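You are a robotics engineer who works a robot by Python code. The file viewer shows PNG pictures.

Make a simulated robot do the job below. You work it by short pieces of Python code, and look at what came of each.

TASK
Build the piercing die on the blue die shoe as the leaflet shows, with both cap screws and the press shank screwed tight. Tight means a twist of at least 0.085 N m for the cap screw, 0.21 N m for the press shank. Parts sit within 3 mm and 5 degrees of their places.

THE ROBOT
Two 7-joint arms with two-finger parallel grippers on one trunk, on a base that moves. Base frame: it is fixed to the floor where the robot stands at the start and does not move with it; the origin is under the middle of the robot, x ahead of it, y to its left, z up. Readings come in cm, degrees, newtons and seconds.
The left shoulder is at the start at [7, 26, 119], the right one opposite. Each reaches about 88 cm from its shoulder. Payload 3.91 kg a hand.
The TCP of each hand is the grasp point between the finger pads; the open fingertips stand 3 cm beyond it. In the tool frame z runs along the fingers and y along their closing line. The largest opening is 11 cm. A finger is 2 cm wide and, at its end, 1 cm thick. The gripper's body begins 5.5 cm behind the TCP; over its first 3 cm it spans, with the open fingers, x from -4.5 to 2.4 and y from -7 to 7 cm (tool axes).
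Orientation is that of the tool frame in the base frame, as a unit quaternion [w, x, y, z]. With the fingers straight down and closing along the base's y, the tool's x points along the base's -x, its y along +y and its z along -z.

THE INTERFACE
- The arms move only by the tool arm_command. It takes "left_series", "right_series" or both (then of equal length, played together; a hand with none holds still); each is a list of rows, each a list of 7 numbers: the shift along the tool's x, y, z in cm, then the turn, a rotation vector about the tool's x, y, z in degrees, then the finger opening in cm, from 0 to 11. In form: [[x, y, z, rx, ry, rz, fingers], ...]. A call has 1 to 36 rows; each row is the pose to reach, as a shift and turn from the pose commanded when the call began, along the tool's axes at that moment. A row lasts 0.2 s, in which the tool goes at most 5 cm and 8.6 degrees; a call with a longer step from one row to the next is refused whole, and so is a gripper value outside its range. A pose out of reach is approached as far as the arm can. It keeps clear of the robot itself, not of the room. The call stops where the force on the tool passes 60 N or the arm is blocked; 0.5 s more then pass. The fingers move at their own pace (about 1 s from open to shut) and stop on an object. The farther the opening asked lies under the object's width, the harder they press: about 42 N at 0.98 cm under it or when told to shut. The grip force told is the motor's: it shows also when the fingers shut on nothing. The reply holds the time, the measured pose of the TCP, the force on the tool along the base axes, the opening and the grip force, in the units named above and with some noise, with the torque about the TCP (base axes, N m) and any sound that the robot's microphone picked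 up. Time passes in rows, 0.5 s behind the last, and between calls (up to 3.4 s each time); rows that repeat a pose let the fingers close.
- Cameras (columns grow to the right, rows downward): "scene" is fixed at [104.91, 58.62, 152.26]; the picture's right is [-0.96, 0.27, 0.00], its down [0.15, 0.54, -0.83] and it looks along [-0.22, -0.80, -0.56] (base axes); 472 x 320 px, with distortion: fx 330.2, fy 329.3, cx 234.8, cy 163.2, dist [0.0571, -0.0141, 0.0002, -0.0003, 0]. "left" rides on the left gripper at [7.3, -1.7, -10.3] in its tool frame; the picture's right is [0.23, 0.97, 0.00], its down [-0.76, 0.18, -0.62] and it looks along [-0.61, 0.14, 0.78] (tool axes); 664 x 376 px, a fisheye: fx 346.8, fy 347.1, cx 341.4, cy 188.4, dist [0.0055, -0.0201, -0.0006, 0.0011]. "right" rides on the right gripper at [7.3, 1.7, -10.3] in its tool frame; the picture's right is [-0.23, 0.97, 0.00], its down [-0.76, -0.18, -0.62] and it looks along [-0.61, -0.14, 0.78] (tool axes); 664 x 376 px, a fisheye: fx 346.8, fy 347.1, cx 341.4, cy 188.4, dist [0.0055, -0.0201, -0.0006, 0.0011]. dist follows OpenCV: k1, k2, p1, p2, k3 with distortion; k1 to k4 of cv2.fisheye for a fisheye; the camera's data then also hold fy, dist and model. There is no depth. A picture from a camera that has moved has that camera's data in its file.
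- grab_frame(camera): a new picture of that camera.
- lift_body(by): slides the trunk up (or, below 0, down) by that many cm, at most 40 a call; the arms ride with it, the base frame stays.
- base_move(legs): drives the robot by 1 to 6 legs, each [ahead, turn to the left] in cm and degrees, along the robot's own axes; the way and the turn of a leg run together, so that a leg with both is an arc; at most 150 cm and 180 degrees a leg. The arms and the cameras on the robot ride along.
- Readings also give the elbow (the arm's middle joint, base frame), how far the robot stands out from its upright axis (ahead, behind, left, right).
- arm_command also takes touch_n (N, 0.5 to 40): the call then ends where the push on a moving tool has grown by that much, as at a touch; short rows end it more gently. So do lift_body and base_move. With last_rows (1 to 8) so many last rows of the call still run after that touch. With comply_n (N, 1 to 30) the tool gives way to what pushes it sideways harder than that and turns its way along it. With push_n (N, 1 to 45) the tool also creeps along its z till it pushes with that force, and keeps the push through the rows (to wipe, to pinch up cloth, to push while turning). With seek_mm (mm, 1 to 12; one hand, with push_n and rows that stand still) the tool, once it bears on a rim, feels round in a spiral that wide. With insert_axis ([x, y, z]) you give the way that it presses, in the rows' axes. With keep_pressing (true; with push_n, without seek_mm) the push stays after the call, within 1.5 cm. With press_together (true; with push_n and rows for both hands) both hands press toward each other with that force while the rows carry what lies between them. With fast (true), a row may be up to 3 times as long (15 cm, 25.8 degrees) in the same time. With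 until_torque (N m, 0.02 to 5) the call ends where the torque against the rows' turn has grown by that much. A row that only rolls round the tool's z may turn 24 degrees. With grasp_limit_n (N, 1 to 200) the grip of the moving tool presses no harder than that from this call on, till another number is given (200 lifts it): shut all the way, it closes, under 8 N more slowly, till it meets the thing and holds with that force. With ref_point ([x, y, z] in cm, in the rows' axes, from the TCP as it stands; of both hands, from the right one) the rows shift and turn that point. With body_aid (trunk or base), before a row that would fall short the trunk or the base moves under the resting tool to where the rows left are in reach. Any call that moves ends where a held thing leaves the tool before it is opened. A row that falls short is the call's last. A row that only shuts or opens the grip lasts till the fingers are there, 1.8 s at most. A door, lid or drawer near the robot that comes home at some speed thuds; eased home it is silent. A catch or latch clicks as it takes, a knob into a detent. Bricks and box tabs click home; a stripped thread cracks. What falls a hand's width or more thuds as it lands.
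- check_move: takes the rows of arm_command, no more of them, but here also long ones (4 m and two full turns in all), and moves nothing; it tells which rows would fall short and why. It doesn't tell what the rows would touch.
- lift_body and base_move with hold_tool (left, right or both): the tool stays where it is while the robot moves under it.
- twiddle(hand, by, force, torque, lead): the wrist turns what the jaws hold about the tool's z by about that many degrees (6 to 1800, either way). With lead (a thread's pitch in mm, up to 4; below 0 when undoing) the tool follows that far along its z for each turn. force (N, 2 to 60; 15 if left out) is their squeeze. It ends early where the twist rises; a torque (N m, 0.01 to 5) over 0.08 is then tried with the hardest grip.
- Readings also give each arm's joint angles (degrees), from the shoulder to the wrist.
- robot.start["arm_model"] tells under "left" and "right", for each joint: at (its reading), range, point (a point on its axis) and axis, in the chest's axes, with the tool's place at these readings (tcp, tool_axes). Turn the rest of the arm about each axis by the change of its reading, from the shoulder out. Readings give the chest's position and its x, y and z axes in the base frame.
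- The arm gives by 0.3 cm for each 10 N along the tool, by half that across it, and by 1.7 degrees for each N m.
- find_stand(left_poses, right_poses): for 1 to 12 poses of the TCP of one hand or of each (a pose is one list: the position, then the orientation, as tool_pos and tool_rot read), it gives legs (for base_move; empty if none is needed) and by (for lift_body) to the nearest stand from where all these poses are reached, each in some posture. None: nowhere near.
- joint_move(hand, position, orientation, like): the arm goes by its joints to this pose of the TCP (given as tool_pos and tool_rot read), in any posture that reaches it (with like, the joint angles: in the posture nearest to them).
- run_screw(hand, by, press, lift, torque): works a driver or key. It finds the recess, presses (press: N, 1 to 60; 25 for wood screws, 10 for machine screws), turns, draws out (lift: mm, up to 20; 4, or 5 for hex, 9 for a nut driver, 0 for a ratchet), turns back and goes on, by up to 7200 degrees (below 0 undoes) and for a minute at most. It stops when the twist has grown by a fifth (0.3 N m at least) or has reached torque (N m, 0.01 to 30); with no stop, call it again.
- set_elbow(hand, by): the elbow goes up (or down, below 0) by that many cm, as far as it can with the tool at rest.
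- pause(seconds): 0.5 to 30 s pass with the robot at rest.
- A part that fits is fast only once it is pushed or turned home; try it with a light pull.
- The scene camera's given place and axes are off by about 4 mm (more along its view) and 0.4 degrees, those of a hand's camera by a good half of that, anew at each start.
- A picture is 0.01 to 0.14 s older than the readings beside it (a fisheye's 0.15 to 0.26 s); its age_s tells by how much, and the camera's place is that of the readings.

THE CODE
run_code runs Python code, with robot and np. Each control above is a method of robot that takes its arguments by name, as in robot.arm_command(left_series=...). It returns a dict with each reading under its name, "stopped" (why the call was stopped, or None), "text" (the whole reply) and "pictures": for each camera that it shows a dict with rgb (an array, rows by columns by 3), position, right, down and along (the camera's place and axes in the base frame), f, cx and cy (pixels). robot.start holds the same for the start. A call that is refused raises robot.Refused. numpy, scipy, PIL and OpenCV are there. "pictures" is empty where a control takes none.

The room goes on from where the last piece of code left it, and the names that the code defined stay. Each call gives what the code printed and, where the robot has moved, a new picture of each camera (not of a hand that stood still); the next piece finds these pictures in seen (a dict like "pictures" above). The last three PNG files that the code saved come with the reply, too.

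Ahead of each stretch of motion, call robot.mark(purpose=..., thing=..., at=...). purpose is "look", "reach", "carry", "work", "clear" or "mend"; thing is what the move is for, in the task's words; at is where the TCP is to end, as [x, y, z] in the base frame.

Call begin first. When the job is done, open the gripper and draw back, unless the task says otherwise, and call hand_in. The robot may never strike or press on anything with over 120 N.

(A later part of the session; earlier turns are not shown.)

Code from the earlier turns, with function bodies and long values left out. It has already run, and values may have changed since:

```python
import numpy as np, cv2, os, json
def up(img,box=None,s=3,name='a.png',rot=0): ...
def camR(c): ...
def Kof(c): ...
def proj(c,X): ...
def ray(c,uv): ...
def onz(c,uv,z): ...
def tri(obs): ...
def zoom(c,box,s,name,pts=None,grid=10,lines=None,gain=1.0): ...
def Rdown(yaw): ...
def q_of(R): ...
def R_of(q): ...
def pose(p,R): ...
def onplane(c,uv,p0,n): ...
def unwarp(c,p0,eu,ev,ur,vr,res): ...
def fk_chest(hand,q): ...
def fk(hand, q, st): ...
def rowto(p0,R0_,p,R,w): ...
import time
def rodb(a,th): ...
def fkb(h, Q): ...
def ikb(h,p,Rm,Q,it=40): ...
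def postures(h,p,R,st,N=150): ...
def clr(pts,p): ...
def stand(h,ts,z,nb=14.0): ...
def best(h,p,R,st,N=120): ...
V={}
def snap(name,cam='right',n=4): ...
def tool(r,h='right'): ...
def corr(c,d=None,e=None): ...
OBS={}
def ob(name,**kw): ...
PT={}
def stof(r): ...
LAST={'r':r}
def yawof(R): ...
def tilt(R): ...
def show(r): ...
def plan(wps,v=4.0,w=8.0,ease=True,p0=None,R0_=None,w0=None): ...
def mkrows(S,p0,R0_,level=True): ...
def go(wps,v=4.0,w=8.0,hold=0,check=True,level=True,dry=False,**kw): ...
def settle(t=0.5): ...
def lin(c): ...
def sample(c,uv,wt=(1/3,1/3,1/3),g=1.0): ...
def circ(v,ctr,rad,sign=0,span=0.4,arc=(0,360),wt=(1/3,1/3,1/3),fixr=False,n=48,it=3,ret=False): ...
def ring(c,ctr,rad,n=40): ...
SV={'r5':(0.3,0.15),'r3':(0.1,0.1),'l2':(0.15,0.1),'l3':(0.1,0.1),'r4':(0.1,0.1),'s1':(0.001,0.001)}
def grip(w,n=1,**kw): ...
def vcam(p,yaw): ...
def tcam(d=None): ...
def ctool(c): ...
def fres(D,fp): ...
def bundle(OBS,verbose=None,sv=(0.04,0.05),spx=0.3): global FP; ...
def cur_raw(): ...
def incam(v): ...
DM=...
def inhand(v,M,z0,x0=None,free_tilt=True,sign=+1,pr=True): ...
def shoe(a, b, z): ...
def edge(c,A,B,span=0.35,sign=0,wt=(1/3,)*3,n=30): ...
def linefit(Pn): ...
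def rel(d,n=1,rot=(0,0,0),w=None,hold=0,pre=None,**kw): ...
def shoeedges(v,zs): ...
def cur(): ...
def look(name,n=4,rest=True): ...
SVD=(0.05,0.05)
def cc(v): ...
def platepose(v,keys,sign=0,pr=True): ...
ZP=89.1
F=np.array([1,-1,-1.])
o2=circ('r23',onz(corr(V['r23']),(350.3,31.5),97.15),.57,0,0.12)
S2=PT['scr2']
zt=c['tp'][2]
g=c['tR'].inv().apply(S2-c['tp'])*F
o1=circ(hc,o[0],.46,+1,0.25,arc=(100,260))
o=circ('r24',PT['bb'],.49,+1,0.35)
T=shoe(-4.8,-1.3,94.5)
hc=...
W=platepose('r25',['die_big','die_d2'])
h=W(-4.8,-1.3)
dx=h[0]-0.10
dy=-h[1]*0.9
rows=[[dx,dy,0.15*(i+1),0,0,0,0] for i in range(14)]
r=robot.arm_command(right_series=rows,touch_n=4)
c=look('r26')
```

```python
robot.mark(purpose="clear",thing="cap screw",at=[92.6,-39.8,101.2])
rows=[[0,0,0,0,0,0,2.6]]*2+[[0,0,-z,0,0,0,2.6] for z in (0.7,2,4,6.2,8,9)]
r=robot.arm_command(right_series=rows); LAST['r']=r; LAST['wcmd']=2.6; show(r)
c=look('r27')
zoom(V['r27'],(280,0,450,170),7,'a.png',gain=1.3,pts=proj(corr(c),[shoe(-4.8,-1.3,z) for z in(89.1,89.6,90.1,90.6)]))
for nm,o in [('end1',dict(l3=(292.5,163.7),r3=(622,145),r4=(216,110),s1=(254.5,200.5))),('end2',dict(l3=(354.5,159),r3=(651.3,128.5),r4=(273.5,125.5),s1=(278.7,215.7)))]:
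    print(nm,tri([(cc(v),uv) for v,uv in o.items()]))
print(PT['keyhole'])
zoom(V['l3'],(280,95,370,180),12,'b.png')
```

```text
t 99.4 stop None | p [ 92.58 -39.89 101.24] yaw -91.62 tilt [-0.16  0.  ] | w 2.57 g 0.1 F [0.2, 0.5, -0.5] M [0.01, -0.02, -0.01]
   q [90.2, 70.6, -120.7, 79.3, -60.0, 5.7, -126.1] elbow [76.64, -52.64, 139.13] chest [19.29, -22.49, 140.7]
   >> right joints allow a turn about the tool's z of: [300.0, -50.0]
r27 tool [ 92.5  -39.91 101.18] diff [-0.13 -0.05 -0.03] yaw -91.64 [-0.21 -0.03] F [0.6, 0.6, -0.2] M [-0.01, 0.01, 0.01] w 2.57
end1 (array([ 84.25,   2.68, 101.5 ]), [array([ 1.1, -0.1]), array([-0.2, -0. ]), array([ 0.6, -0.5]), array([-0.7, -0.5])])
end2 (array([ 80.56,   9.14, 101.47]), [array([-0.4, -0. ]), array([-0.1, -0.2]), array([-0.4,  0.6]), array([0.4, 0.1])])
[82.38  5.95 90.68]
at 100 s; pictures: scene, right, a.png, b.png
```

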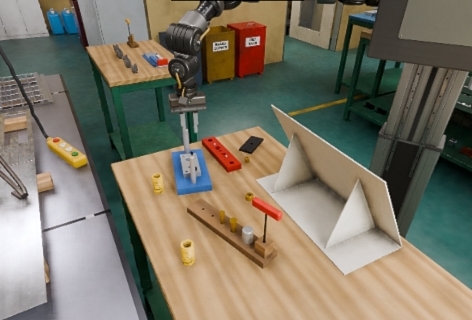

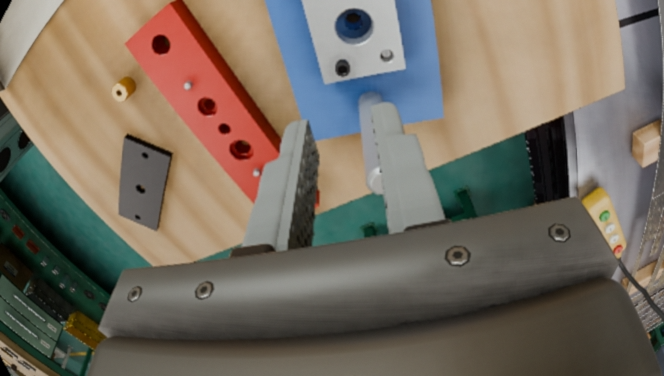

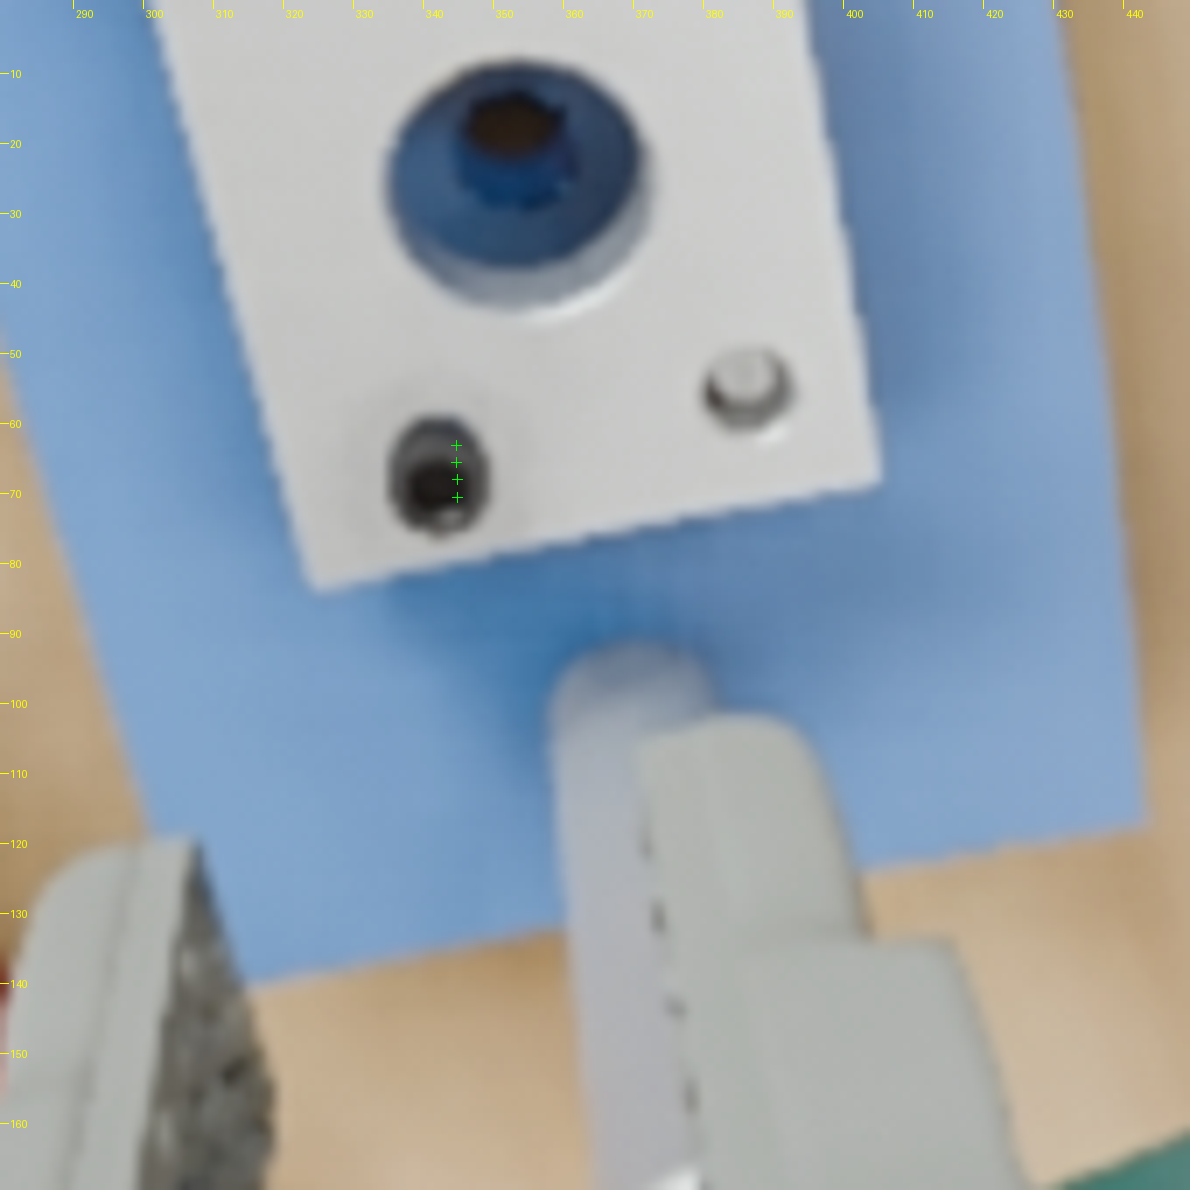

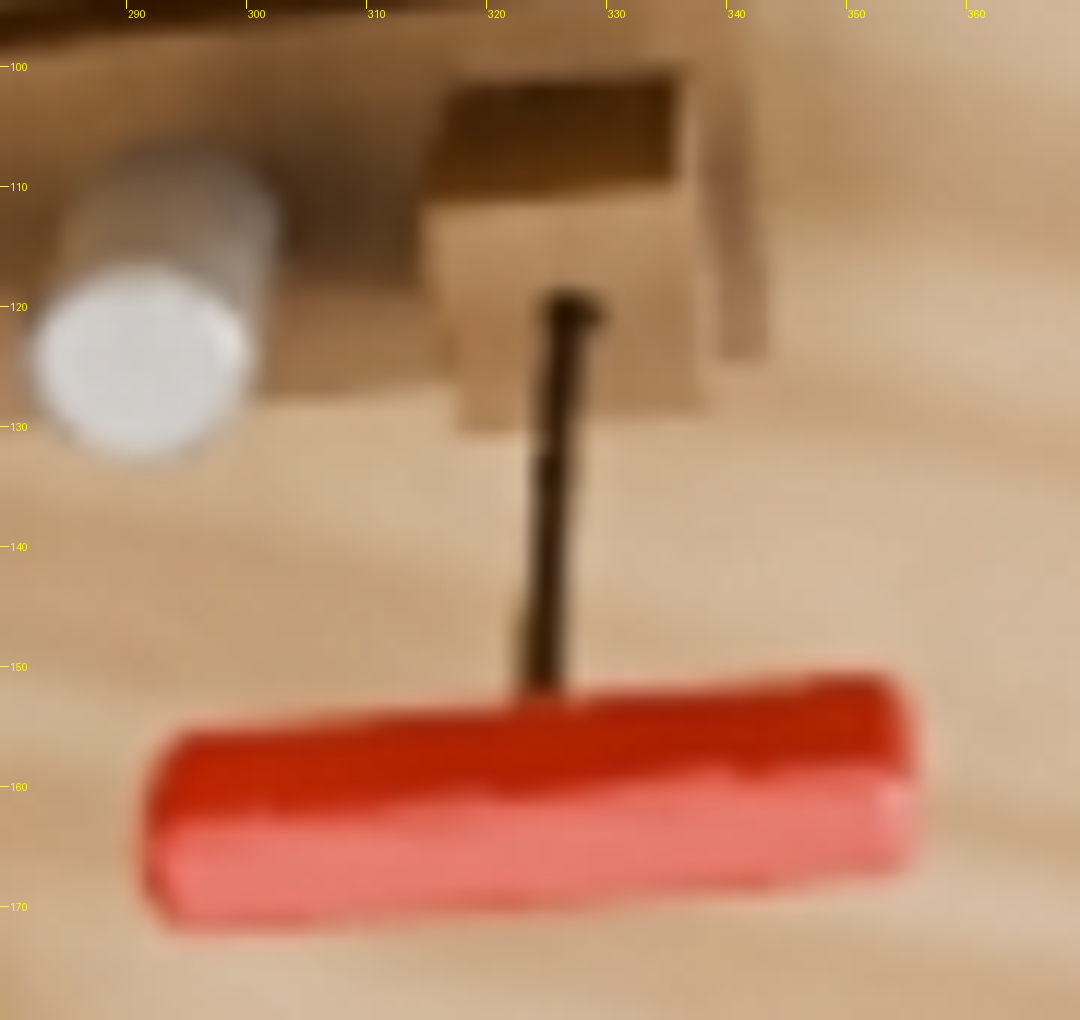

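```python
ob('scrB',r27=(342,69))
for v in ('r25','r26','r27'):
    cv=corr(V[v])
    for nme,rad,sg in [('sb',.26,1),('red_h2',.85,1),('red_c',.5,1),('red_p2',.25,-1),('blk_c',.5,0)]:
        o=circ(v,PT[nme],rad,sg,0.35,wt=(0,.5,.5) if nme=='red_p2' else (1/3,)*3); print(v,nme,o[0]-PT[nme],round(o[1],2),round(o[3],3))
        if o[3]<0.025 and nme!='blk_c': ob(nme,**{v:tuple(o[2])})
robot.mark(purpose="reach",thing="hex key",at=[82.4,5.9,101.6])
go([((88,-15,106.5),285,4.5),((82.9,4.5,107.5),299.7,4.5),((82.4,5.9,106.3),299.7,4.5)],v=3.5,hold=1)
c=look('r28'); hc=incam('r28')
zoom(V['r28'],(260,0,440,220),5.5,'a.png',gain=1.2,pts=proj(corr(c),[PT['keyhole'],(84.3,2.6,102.3),(80.5,9.2,102.3),(82.4,5.9,102.3)]))
```

```text
r25 sb [0.05 0.1  0.  ] 0.26 0.005
r25 red_h2 [0.08 0.1  0.  ] 0.83 0.008
r25 red_c [0.19 0.2  0.  ] 0.51 0.008
r25 red_p2 [0.12 0.13 0.  ] 0.26 0.014
r25 blk_c [0.03 0.04 0.  ] 0.55 0.017
r26 sb [-0.06 -0.03  0.  ] 0.27 0.006
r26 red_h2 [-0.01  0.01  0.  ] 0.83 0.009
r26 red_c [0.13 0.07 0.  ] 0.51 0.008
r26 red_p2 [0.07 0.03 0.  ] 0.25 0.012
r26 blk_c [-0.14 -0.13  0.  ] 0.56 0.012
r27 sb [-0.11 -0.02  0.  ] 0.25 0.006
r27 red_h2 [-0.09 -0.02  0.  ] 0.82 0.007
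r27 red_c [0.   0.05 0.  ] 0.51 0.008
r27 red_p2 [-0.05  0.01  0.  ] 0.26 0.007
r27 blk_c [-0.13 -0.08  0.  ] 0.56 0.007
t 103.5 stop None | p [ 82.57   6.08 106.34] yaw -60.51 tilt [0.12 0.2 ] | w 4.46 g 0.1 F [-0.3, 0.5, 0.7] M [-0.01, 0.02, 0.0]
   q [91.2, 10.6, -118.1, 50.5, -68.4, 18.1, -124.1] elbow [73.08, -14.93, 139.95] chest [19.39, -22.59, 140.38]
   >> right joints allow a turn about the tool's z of: [310.0, -70.0]
r28 tool [ 82.55   6.02 106.4 ] diff [-0.03 -0.22  0.09] yaw -60.58 [0.11 0.15] F [0.1, 0.0, 0.2] M [-0.04, 0.04, -0.02] w 4.46
at 104 s; pictures: scene, right, a.png
```

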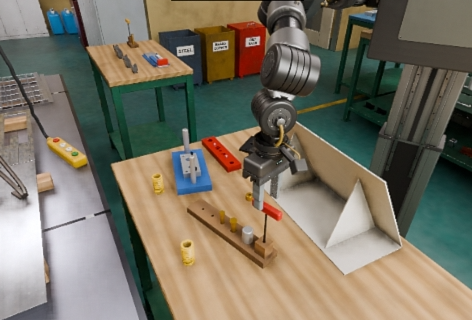

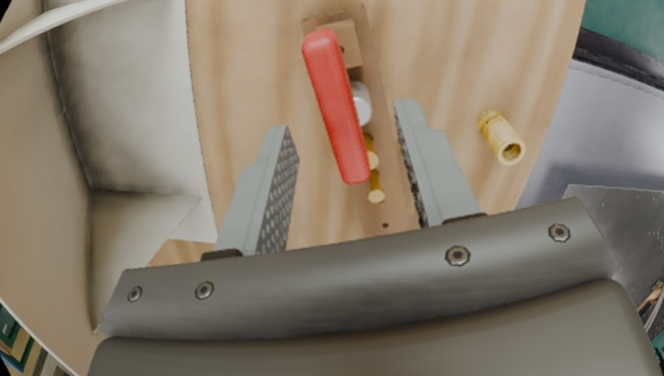

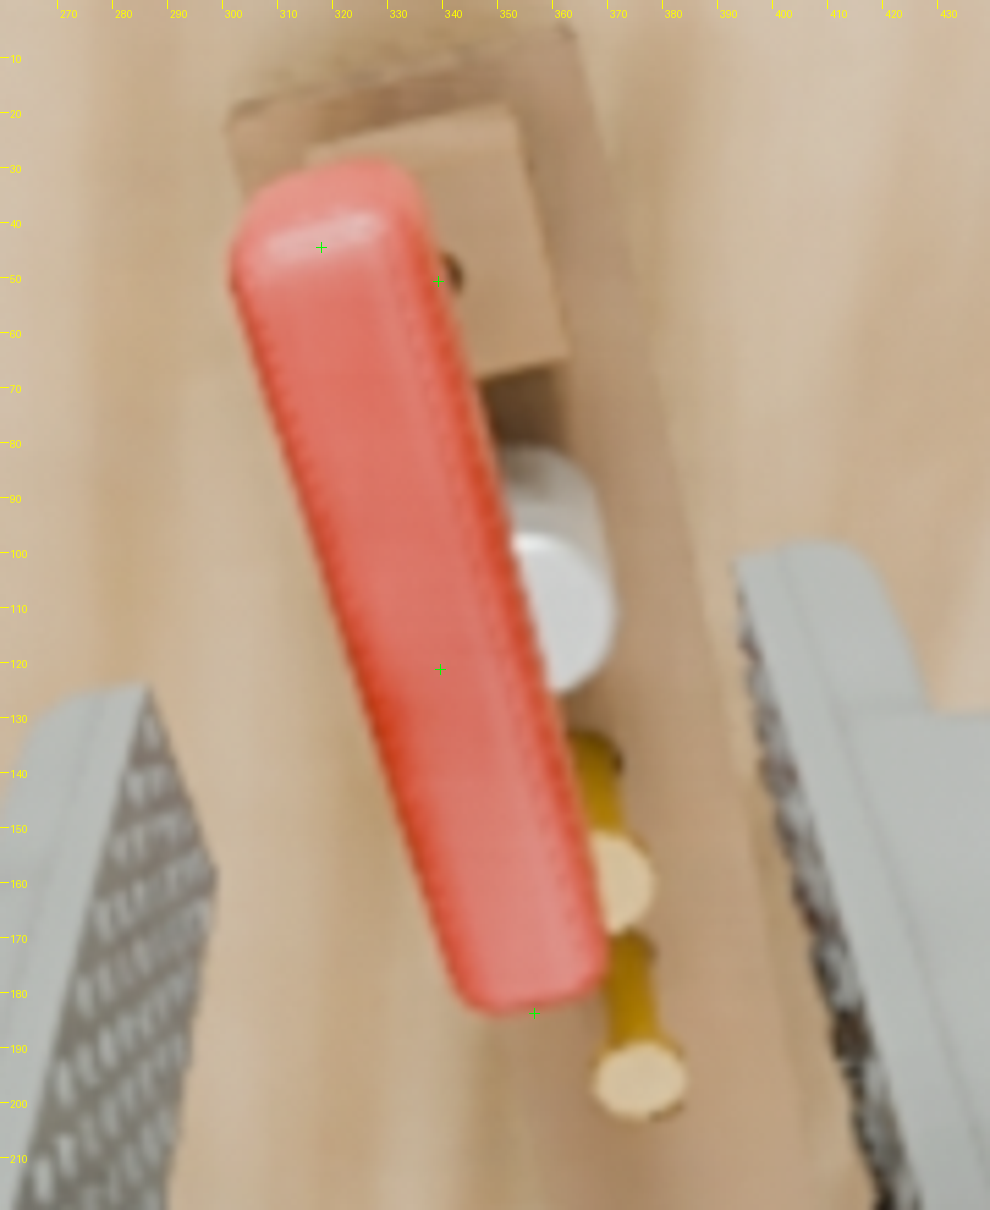

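```python
zt=c['tp'][2]; zh=101.5-zt; RW=(1,-1,0)
A,B=onz(hc,[(305,62),(340,172)],zh); e1=linefit(edge(hc,A,B,wt=RW,span=.25)); 
A,B=onz(hc,[(339,46),(368.5,165)],zh); e2=linefit(edge(hc,A,B,wt=RW,span=.25)); print(e1,e2)
A,B=onz(hc,[(313,31),(327,28.5)],zh); e3=linefit(edge(hc,A,B,wt=RW,span=.25,n=8)); 
A,B=onz(hc,[(352,183.7),(363,181.3)],zh); e4=linefit(edge(hc,A,B,wt=RW,span=.25,n=8)); print(e3,e4)
print('centre x',(e3[0][0]+e4[0][0])/2+0.19,'y',(e1[0][1]+e2[0][1])/2-0.06,'keyhole in hand',c['tR'].inv().apply(PT['keyhole']-c['tp'])*F)
print('block corners',onz(hc,[(353,18.5),(362.7,64.3)],90.68-zt))
o=circ('r28',PT['spr2'],.95,+1,0.3); print(PT['spr2'],o[:4]); o=circ('r28',PT['pu_small'],.78,-1,0.3,wt=(0,0,1)); print(PT['pu_small'],o[:4])
zoom(V['r28'],(465,100,535,175),10,'a.png')
```

```text
(array([-0.28,  1.06, -4.9 ]), np.float64(-178.93806738076174), np.float64(0.004090866365398907)) (array([-0.04, -0.61, -4.9 ]), np.float64(-179.11129582919165), np.float64(0.011157378452416584))
(array([ 4.23,  0.07, -4.9 ]), np.float64(-91.40270818508797), np.float64(0.00776380870086282)) (array([-4.44,  0.2 , -4.9 ]), np.float64(-89.22366741867697), np.float64(0.00726334583745199))
centre x 0.08777403901165931 y 0.16947972221422053 keyhole in hand [  0.01   0.23 -15.72]
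block corners [[  2.27  -1.34 -15.72]
 [ -1.48  -1.29 -15.72]]
[100.59   2.1   90.88] (array([100.64,   2.11,  90.88]), np.float64(0.9991281897591183), array([511.35, 151.83]), np.float64(0.014664248058388396))
[89.88 -6.71 90.75] (array([89.8 , -6.8 , 90.75]), np.float64(0.7999482165335622), array([375.83, 196.03]), np.float64(0.011518034392137111))
at 104 s; pictures: a.png
```

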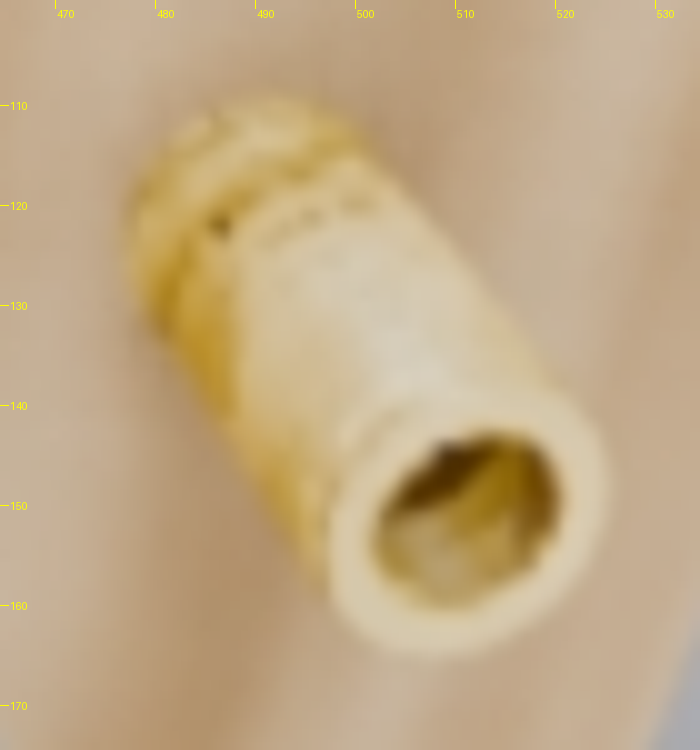

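```python
ob('spr2',r28=(511.3,151.5))
rows=[[0.05,-0.19,z,0,0,-1.0,w] for z,w in ((1.2,3.6),(3.0,3.2),(4.4,3.0),(4.9,3.0),(4.9,3.0))]
r=robot.arm_command(right_series=rows); LAST['r']=r; LAST['wcmd']=3.0; show(r)
grip(0,2)
c=look('r29'); KEYPICK=(c['tp'].copy(),c['tR'])
zoom(V['r29'],(260,0,440,240),5,'a.png',gain=1.2,pts=proj(incam('r29'),[(0,0,-10.8),(0,0,0.9)]))
```

```text
t 105.1 stop None | p [ 82.65   6.04 101.5 ] yaw -59.23 tilt [0.11 0.2 ] | w 2.99 g 0.0 F [-0.2, 0.0, 0.4] M [0.0, 0.0, 0.04]
   q [86.3, 8.7, -120.4, 45.4, -64.1, 18.3, -126.5] elbow [72.03, -14.35, 136.5] chest [19.29, -22.45, 140.51]
   >> right joints allow a turn about the tool's z of: [330.0, -60.0]
t 106.0 stop None | p [ 82.66   6.06 101.48] yaw -59.23 tilt [0.11 0.2 ] | w 1.49 g 42.2 F [-0.7, 0.9, -0.8] M [0.01, 0.02, -0.03]
   q [86.3, 8.6, -120.4, 45.3, -64.1, 18.4, -126.5] elbow [72.0, -13.96, 136.44] chest [19.3, -22.47, 140.51]
   >> right joints allow a turn about the tool's z of: [330.0, -60.0]
r29 tool [ 82.65   6.07 101.48] diff [-0.02  0.02  0.01] yaw -59.30 [0.08 0.24] F [-0.4, 0.6, 0.0] M [0.02, -0.02, -0.01] w 1.49
at 107 s; pictures: scene, right, a.png
```

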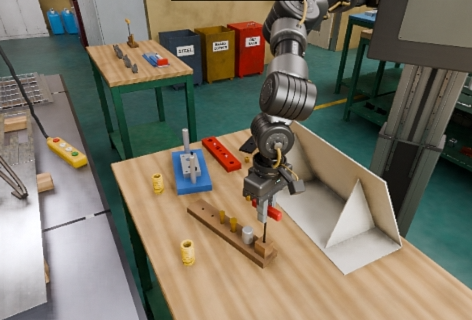

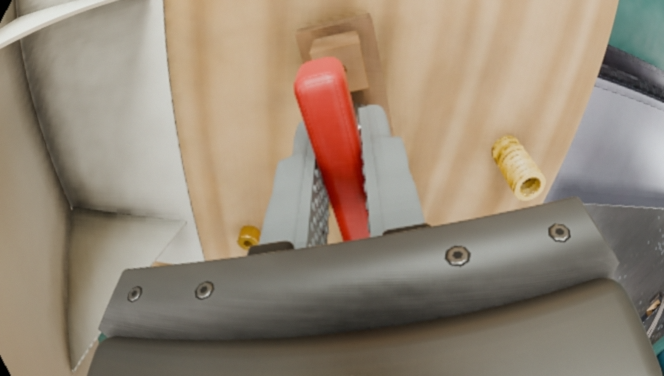

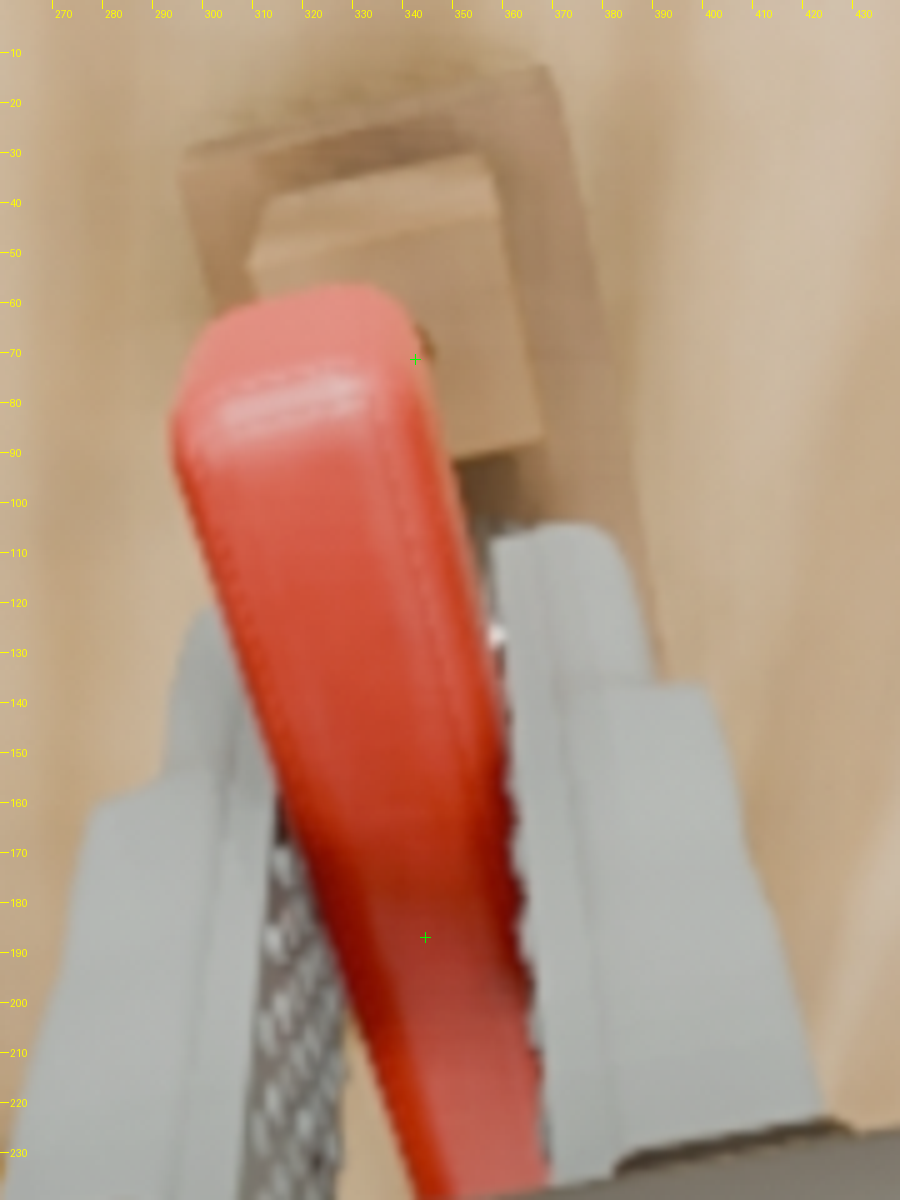

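```python
robot.mark(purpose="carry",thing="hex key",at=shoe(4.8,-1.3,106.5).tolist())
rows=[[0,0,-z,0,0,0,0] for z in (0.3,0.9,1.8,3,4.3,5.6,6.8,7.6,8)]
r=robot.arm_command(right_series=rows); LAST['r']=r; show(r)
c=look('r30'); hc=incam('r30')
zoom(V['r30'],(300,10,380,90),12,'a.png',gain=1.2,pts=proj(hc,[(0,0,-z) for z in(14,15,16,17)]),grid=5)
s=snap('s30','scene',8); l=snap('l30','left',4)
zoom(s,(230,150,310,260),9,'b.png')
zoom(l,(0,0,220,160),5,'c.png')
```

```text
t 108.7 stop None | p [ 82.58   5.98 109.52] yaw -59.23 tilt [-0.04  0.16] | w 1.48 g 42.2 F [0.1, 0.7, -1.0] M [-0.02, -0.01, -0.02]
   q [94.8, 11.8, -117.3, 54.1, -70.6, 18.9, -124.1] elbow [73.24, -15.41, 142.26] chest [19.31, -22.47, 140.51]
   >> right joints allow a turn about the tool's z of: [300.0, -70.0]
r30 tool [ 82.56   5.94 109.56] diff [-0.06 -0.06  0.05] yaw -59.32 [0.1  0.22] F [-0.9, 0.5, -0.3] M [-0.04, 0.05, -0.01] w 1.48
at 109 s; pictures: scene, right, a.png, b.png, c.png
```

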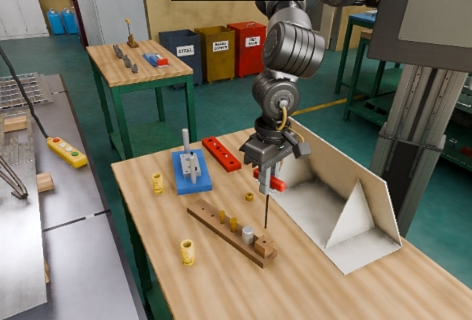

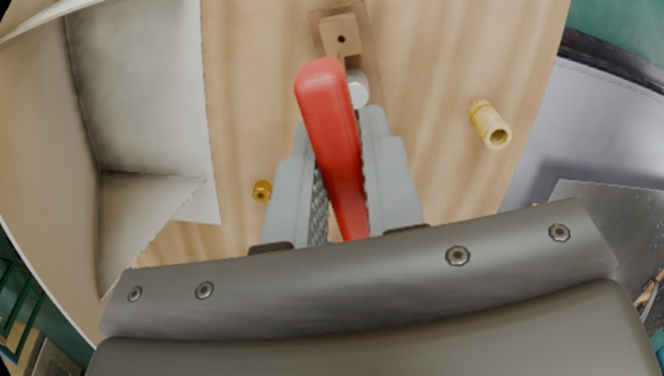

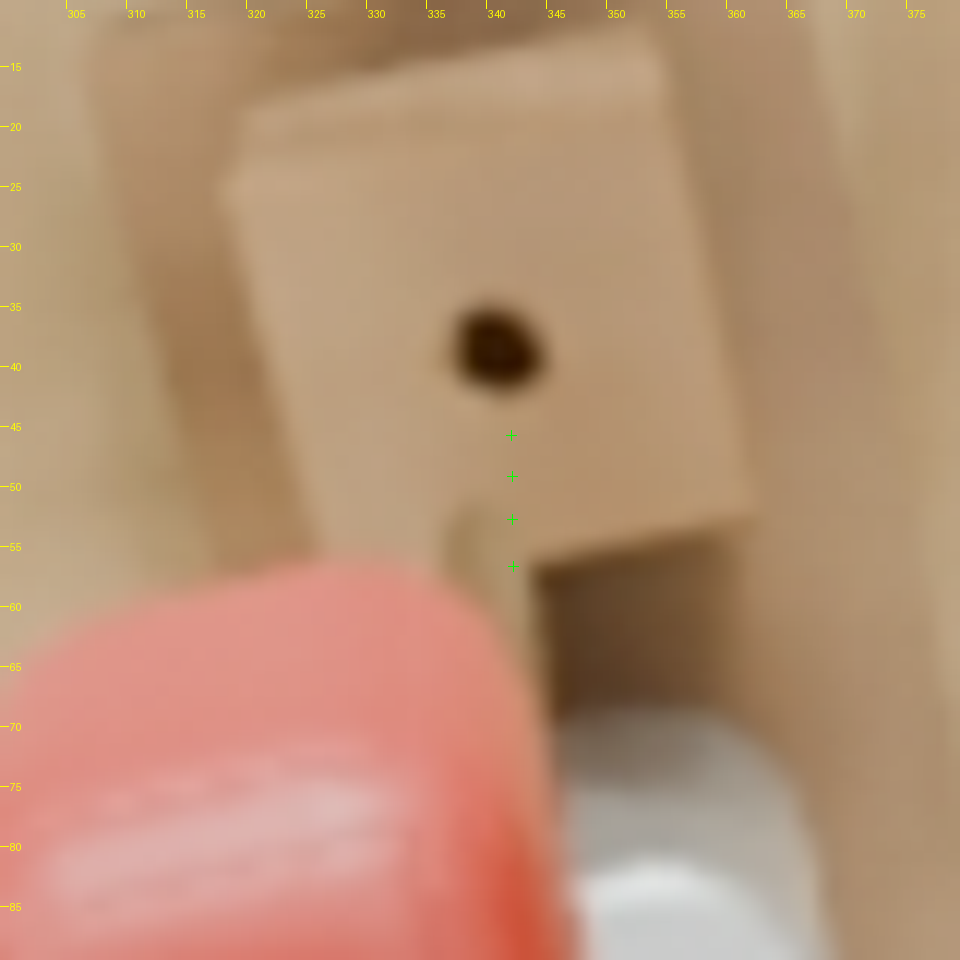

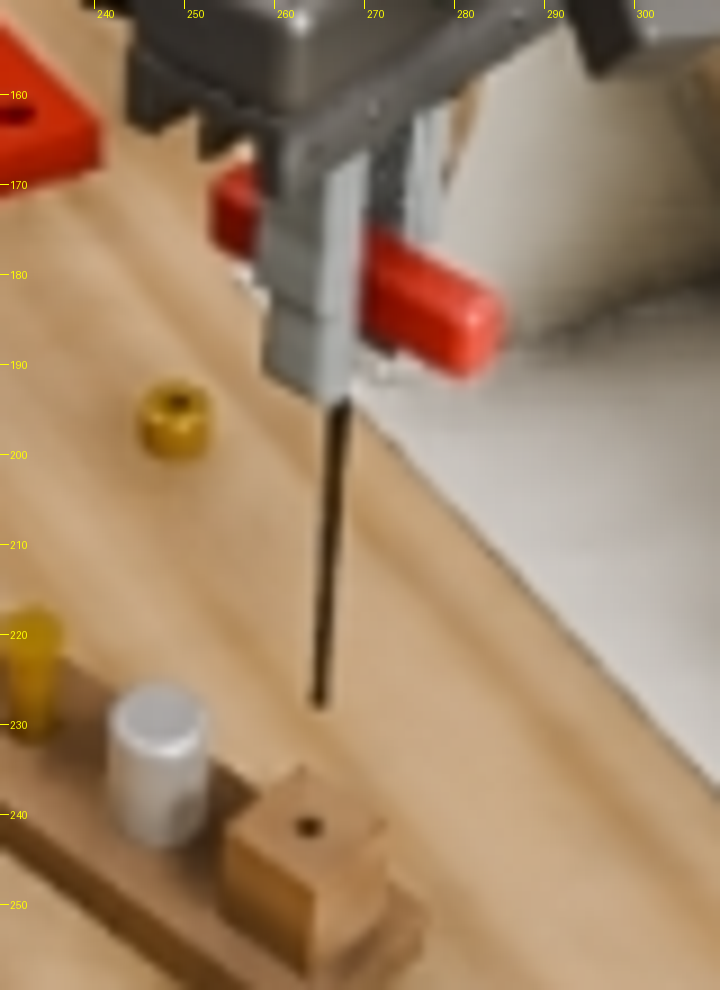

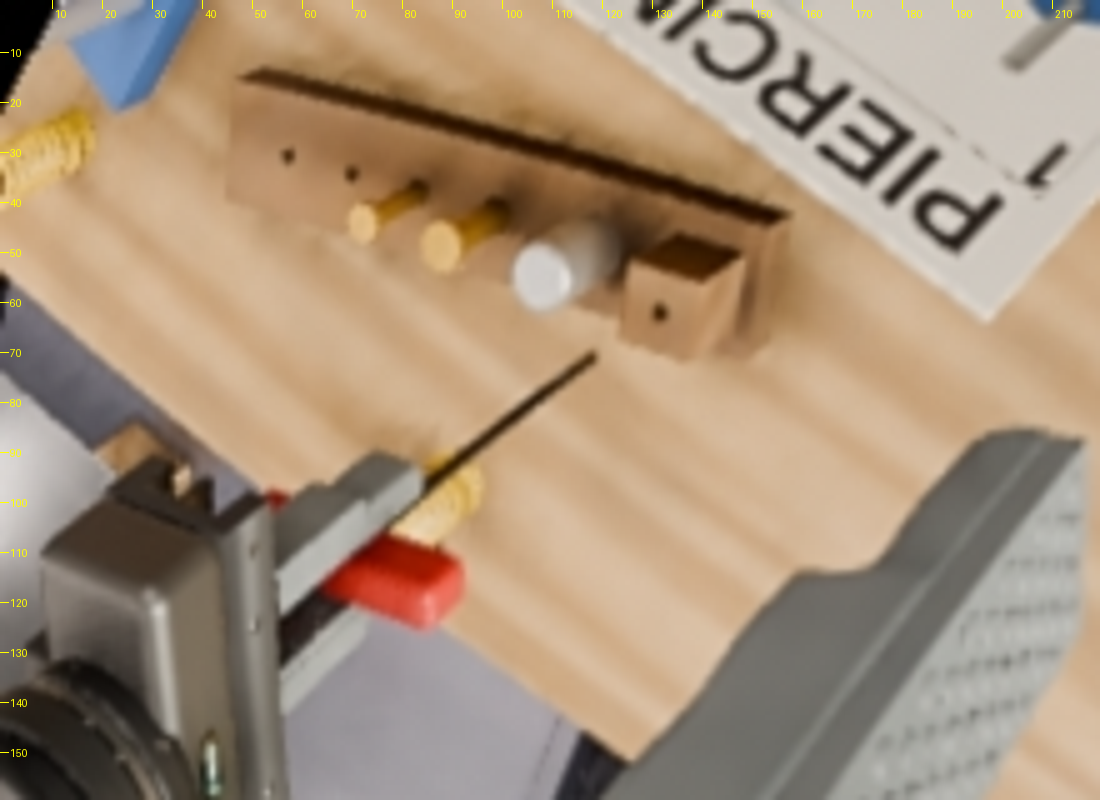

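```python
ob('keyhole',r30=(341.0,38.6),l30=(131.5,62.0),s30=(263.7,241.4)); SV['s30']=(0.001,0.001); SV['l30']=(0.1,0.1)
ob('keytip',r30=(339.9,54.3),l30=(118.0,70.9),s30=(264.85,227.9))
ob('shank',l30=(107.6,54.8)); ob('pu_big',l30=(87.7,48.7)); ob('pu_small',l30=(72,44))
o=circ('r30',PT['spr2'],.98,+1,0.3); ob('spr2',r30=tuple(o[2])); print(o[:4])
t0=time.time(); E,views=bundle(OBS,('key','shank','pu_','red','post2','spr','sb','bb'),sv=SVD); print(time.time()-t0)
c=V['r30']; print(c['E']); cv=cc('r30'); Rc=camR(cv); tc=tcam()
tip=camR(tc).T@(Rc@(PT['keytip']-cv['position']))+tc['position']; print('tip in tool',tip)
print('hole in tool',camR(tc).T@(Rc@(PT['keyhole']-cv['position']))+tc['position'])
im=V['r30']['rgb'].astype(float); im=np.clip((im-im[45:60,330:350].mean((0,1)))*4+128,0,255).astype(np.uint8)
zoom(im,(325,42,355,72),25,'a.png',grid=5)
```

```text
(array([100.74,   2.21,  90.88]), np.float64(0.9694511354492064), array([498.52, 136.95]), np.float64(0.015757911597061334))
right [-0.139, 0.004, 0.009, -0.413, 0.159, 0.084] sd [0.02 0.07 0.1  0.08 0.05 0.06] finger [3.02 0.99 0.09] res [-0.12  0.16 -0.41  0.49 -0.1  -0.14  0.23  0.75  0.09  0.17  0.56 -0.   -0.55  0.07  0.11 -1.8   0.19 -0.21]
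post2top [ 94.37 -26.28  97.17] [0.03 0.03 0.13] {'r3': (-0.1, 0.2), 'l2': (-0.3, 0.6), 's1': (0.1, 0.1), 'r4': (-0.5, -0.2), 'r21': (-0.1, -0.1), 'r23': (-0.0, -0.0)}
red_h1 [ 83.65 -51.56  87.14] [0.07 0.05 0.18] {'r3': (-0.1, 0.1), 'l2': (0.1, -0.1), 's1': (0.1, 0.1)}
red_h2 [ 79.65 -34.42  87.18] [0.04 0.03 0.13] {'r3': (0.2, 0.0), 'l2': (-0.2, 0.0), 's1': (-0.1, -0.0), 'r25': (-0.0, 0.1), 'r26': (0.1, 0.1), 'r27': (-0.0, -0.2)}
red_c [ 81.65 -42.98  87.19] [0.04 0.03 0.13] {'r3': (0.0, -0.0), 'l2': (0.1, -0.1), 's1': (-0.1, 0.3), 'r25': (-0.1, 0.1), 'r26': (-0.0, -0.0), 'r27': (0.2, 0.1)}
red_p1 [ 82.76 -47.65  87.67] [0.07 0.05 0.17] {'r3': (-0.1, -0.1), 'l2': (0.1, 0.0), 's1': (-0.0, 0.0)}
red_p2 [ 80.56 -38.3   87.67] [0.04 0.03 0.13] {'r3': (0.1, -0.0), 'l2': (-0.0, -0.0), 's1': (-0.1, 0.1), 'r25': (0.1, -0.1), 'r26': (-0.1, 0.1), 'r27': (0.1, -0.0)}
sb [ 73.33 -36.61  86.81] [0.04 0.03 0.13] {'r3': (-0.0, 0.0), 'l2': (-0.2, -0.1), 'r0': (-0.0, 0.2), 's1': (-0.0, -0.1), 'r13': (-0.1, -0.3), 'r14': (-0.1, 0.0), 'r17': (0.0, 0.1), 'r21': (0.1, 0.2), 'r25': (0.1, 0.0), 'r26': (0.0, -0.2), 'r27': (-0.1, -0.0)}
bb [ 78.85 -16.44  86.78] [0.03 0.03 0.12] {'r3': (-0.1, -0.0), 'l3': (-0.2, -0.2), 's1': (-0.3, 0.0), 'r5': (-0.1, -0.0), 'r8': (0.0, 0.2), 'r12': (-0.1, 0.0), 'r18': (-0.1, 0.0), 'r24': (0.1, -0.1)}
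spr1 [105.34 -27.72  90.93] [0.06 0.05 0.14] {'r3': (0.0, -0.0), 'l2': (0.2, 0.1), 's1': (-0.0, 0.3), 'r4': (-0.2, -0.2)}
spr2 [100.63   2.14  90.9 ] [0.06 0.04 0.14] {'l3': (-0.1, 0.2), 's1': (-0.1, 0.0), 'r4': (0.3, 0.0), 'r28': (0.0, 0.0), 'r30': (-0.2, 0.0)}
pu_big [87.68 -2.99 90.85] [0.05 0.04 0.13] {'r3': (-0.0, 0.4), 'l3': (0.1, -0.3), 's1': (0.1, 0.1), 'r4': (-0.0, -0.0), 'l30': (-0.1, -0.0)}
pu_small [89.84 -6.65 90.81] [0.03 0.03 0.13] {'l3': (0.3, -0.2), 'l2': (0.4, 0.0), 's1': (0.2, -0.0), 'r4': (0.3, -0.2), 'r24': (0.1, 0.2), 'l30': (0.2, -0.0)}
shank [85.15  1.36 90.84] [0.05 0.04 0.14] {'r3': (0.2, 0.0), 'l3': (-0.1, -0.1), 's1': (0.2, 0.4), 'r4': (-0.3, -0.1), 'l30': (-0.0, 0.1)}
keyhole [82.41  6.02 90.63] [0.04 0.04 0.13] {'r3': (-0.4, -0.2), 'l3': (0.1, 0.2), 's1': (0.1, 0.1), 'r4': (0.2, 0.4), 'r30': (-0.1, 0.1), 'l30': (-0.2, 0.0), 's30': (-0.1, -0.0)}
keytip [82.34  5.97 95.23] [0.04 0.05 0.15] {'r30': (0.1, -0.0), 'l30': (0.1, -0.1), 's30': (0.0, -0.3)}
5.381752014160156
[-0.06  0.01  0.03 -0.01 -0.04 -0.01]
tip in tool [ 0.12 -0.14 14.32]
hole in tool [ 0.12 -0.07 18.92]
at 109 s; pictures: a.png
```

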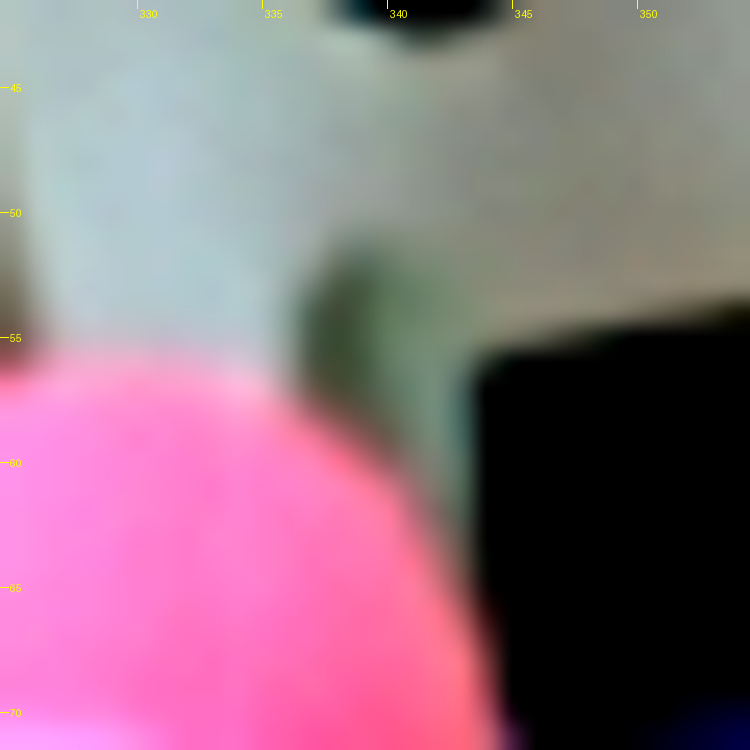

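```python
TIP=np.array([0.11,-0.15,14.35])
yw=285; T=shoe(4.8,-1.3,90.75)-Rdown(yw).apply(TIP); print(T)
go([((87,-19,109),290,0),((90.3,-29,107.5),yw,0),((T[0],T[1],106.2),yw,0),(T,yw,0)],v=3.0,hold=1)
c=look('r31'); hc=incam('r31')
pp=[c['tR'].inv().apply(shoe(m[0],-m[1],ZP)-c['tp'])*F for m in DM.values()]
zoom(V['r31'],(310,10,410,110),11,'a.png',gain=1.2,pts=proj(hc,pp+[TIP*F,c['tR'].inv().apply(shoe(4.8,-1.3,90.1)-c['tp'])*F]),grid=5)
```

```text
[ 93.16 -30.3  105.1 ]
t 112.9 stop None | p [ 93.08 -30.51 105.23] yaw -75.05 tilt [-0.09  0.07] | w 1.48 g 41.8 F [0.4, -0.5, -0.1] M [0.01, 0.01, -0.02]
   q [95.6, 61.2, -119.2, 80.2, -66.5, 6.8, -133.1] elbow [78.41, -46.74, 140.66] chest [19.29, -22.51, 140.24]
   >> right joints allow a turn about the tool's z of: [310.0, -40.0]
r31 tool [ 93.11 -30.54 105.24] diff [ 0.09 -0.08 -0.04] yaw -75.07 [-0.07  0.  ] F [-0.2, -0.3, -0.8] M [0.01, 0.01, 0.02] w 1.48
at 113 s; pictures: scene, right, a.png
```

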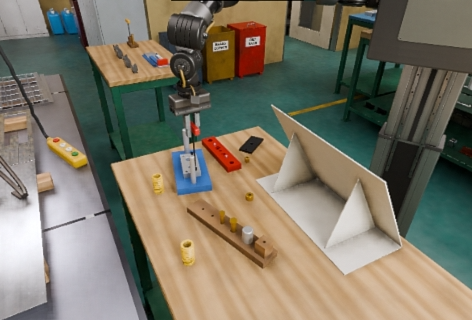

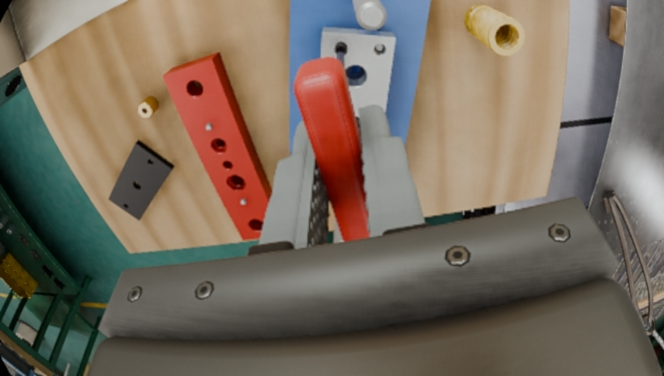

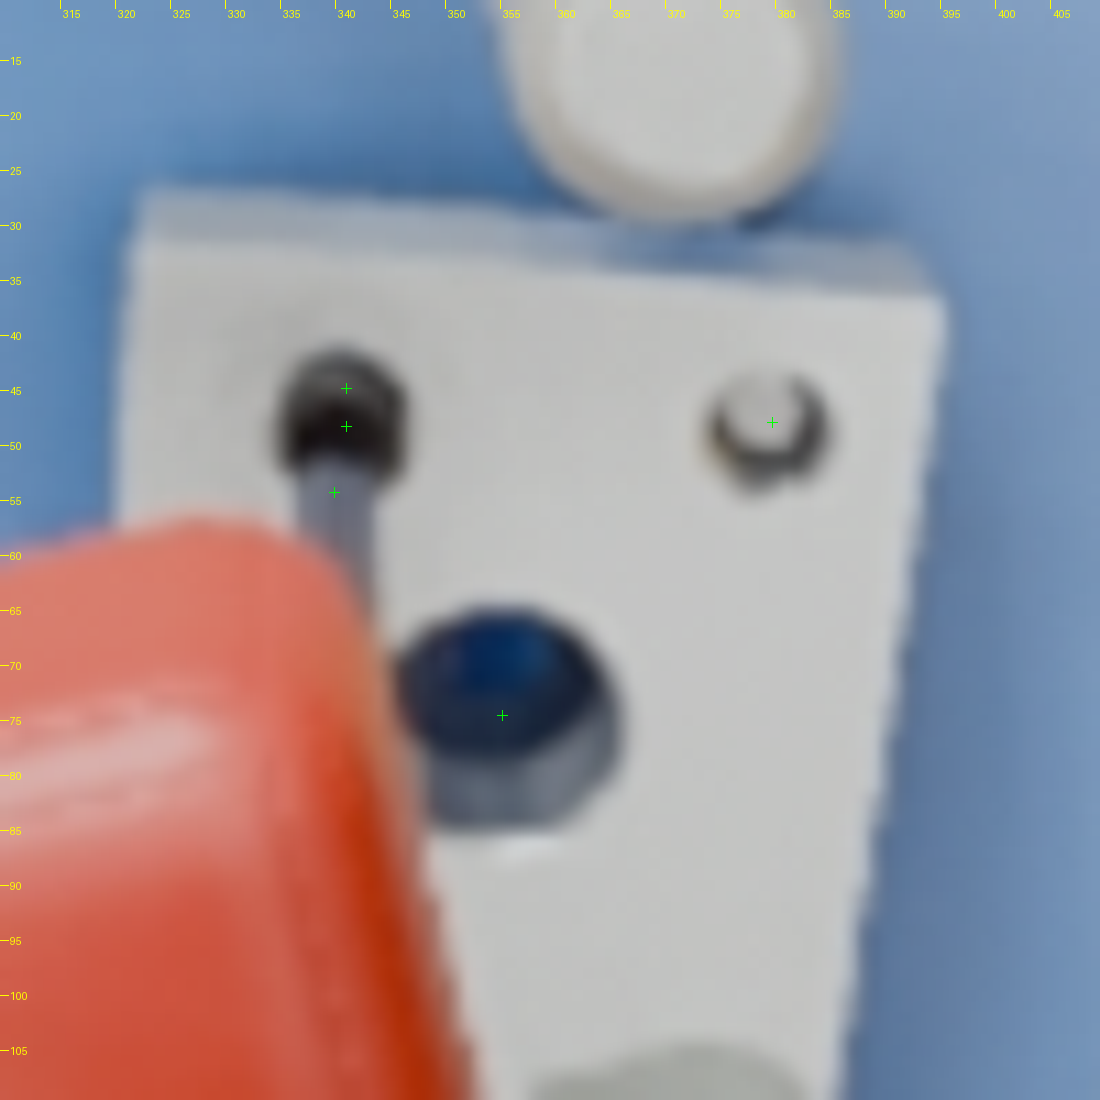

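```python
zt=c['tp'][2]; hd=onz(hc,(340.5,48.8),90.1-zt); print(hd)
d=hd[:2]*[1,-1]-TIP[:2]; print(d)
robot.mark(purpose="work",thing="cap screw",at=shoe(4.8,-1.3,103.7).tolist())
rel((d[0]*0.9,d[1]*0.9,0.25),1,hold=1)
c=look('r32'); hc=incam('r32'); zt=c['tp'][2]
zoom(V['r32'],(320,30,365,70),24,'a.png',gain=1.2,pts=proj(hc,[TIP*F,(TIP[0],-TIP[1],90.1-zt)]),grid=5)
```

```text
[  0.29   0.06 -15.14]
[0.18 0.09]
t 114.0 stop None | p [ 93.09 -30.2  105.04] yaw -75.05 tilt [-0.07 -0.09] | w 1.48 g 42.2 F [0.8, -0.3, -0.8] M [-0.02, 0.03, -0.02]
   q [95.2, 60.8, -119.1, 80.0, -66.2, 6.8, -132.9] elbow [78.79, -46.42, 140.54] chest [19.28, -22.49, 140.24]
   >> right joints allow a turn about the tool's z of: [310.0, -40.0]
r32 tool [ 93.09 -30.18 104.98] diff [ 0.01  0.06 -0.11] yaw -75.00 [-0.09  0.04] F [0.7, 0.1, 0.7] M [-0.02, 0.0, -0.02] w 1.48
at 115 s; pictures: scene, a.png
```

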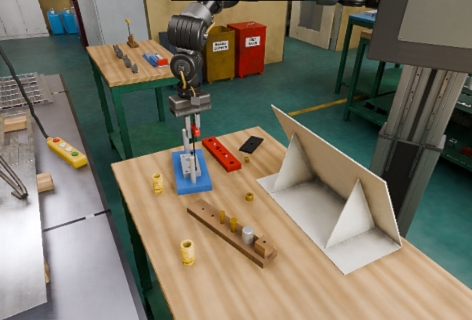

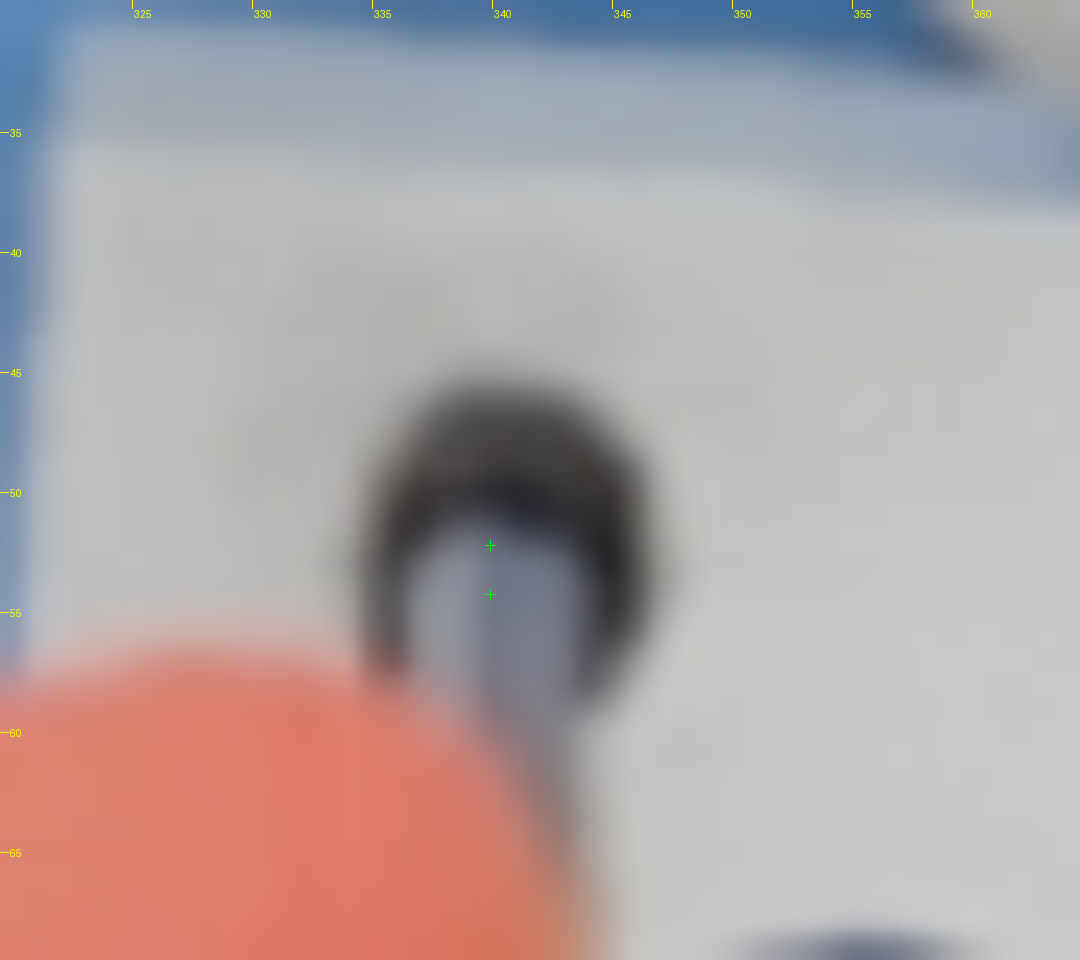

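```python
r=robot.run_screw(hand='right',by=3600,press=10,lift=5,torque=0.18); LAST['r']=r; show(r)
c=look('r33'); hc=incam('r33')
zoom(V['r33'],(280,0,420,110),8,'a.png',gain=1.2,pts=proj(hc,[TIP*F]),grid=10)
print('tip',c['tp']+c['tR'].apply(TIP))
```

```text
t 190.3 stop None | p [ 92.95 -30.41 104.96] yaw 5.96 tilt [0.07 0.92] | w 1.48 g 42.4 F [-0.5, -0.1, 0.0] M [0.01, -0.01, 0.0]
   q [68.7, 62.7, -73.0, 75.3, -84.8, -8.2, 136.9] elbow [77.83, -48.07, 133.86] chest [19.39, -22.54, 140.34]
   >> turned: 171.0
r33 tool [ 92.96 -30.42 104.96] diff [ 0.07 -0.09  0.01] yaw 5.95 [0.05 0.81] F [0.0, -1.0, -0.3] M [0.0, 0.03, 0.0] w 1.48
tip [ 92.87 -30.38  90.6 ]
at 191 s; pictures: scene, right, a.png
```

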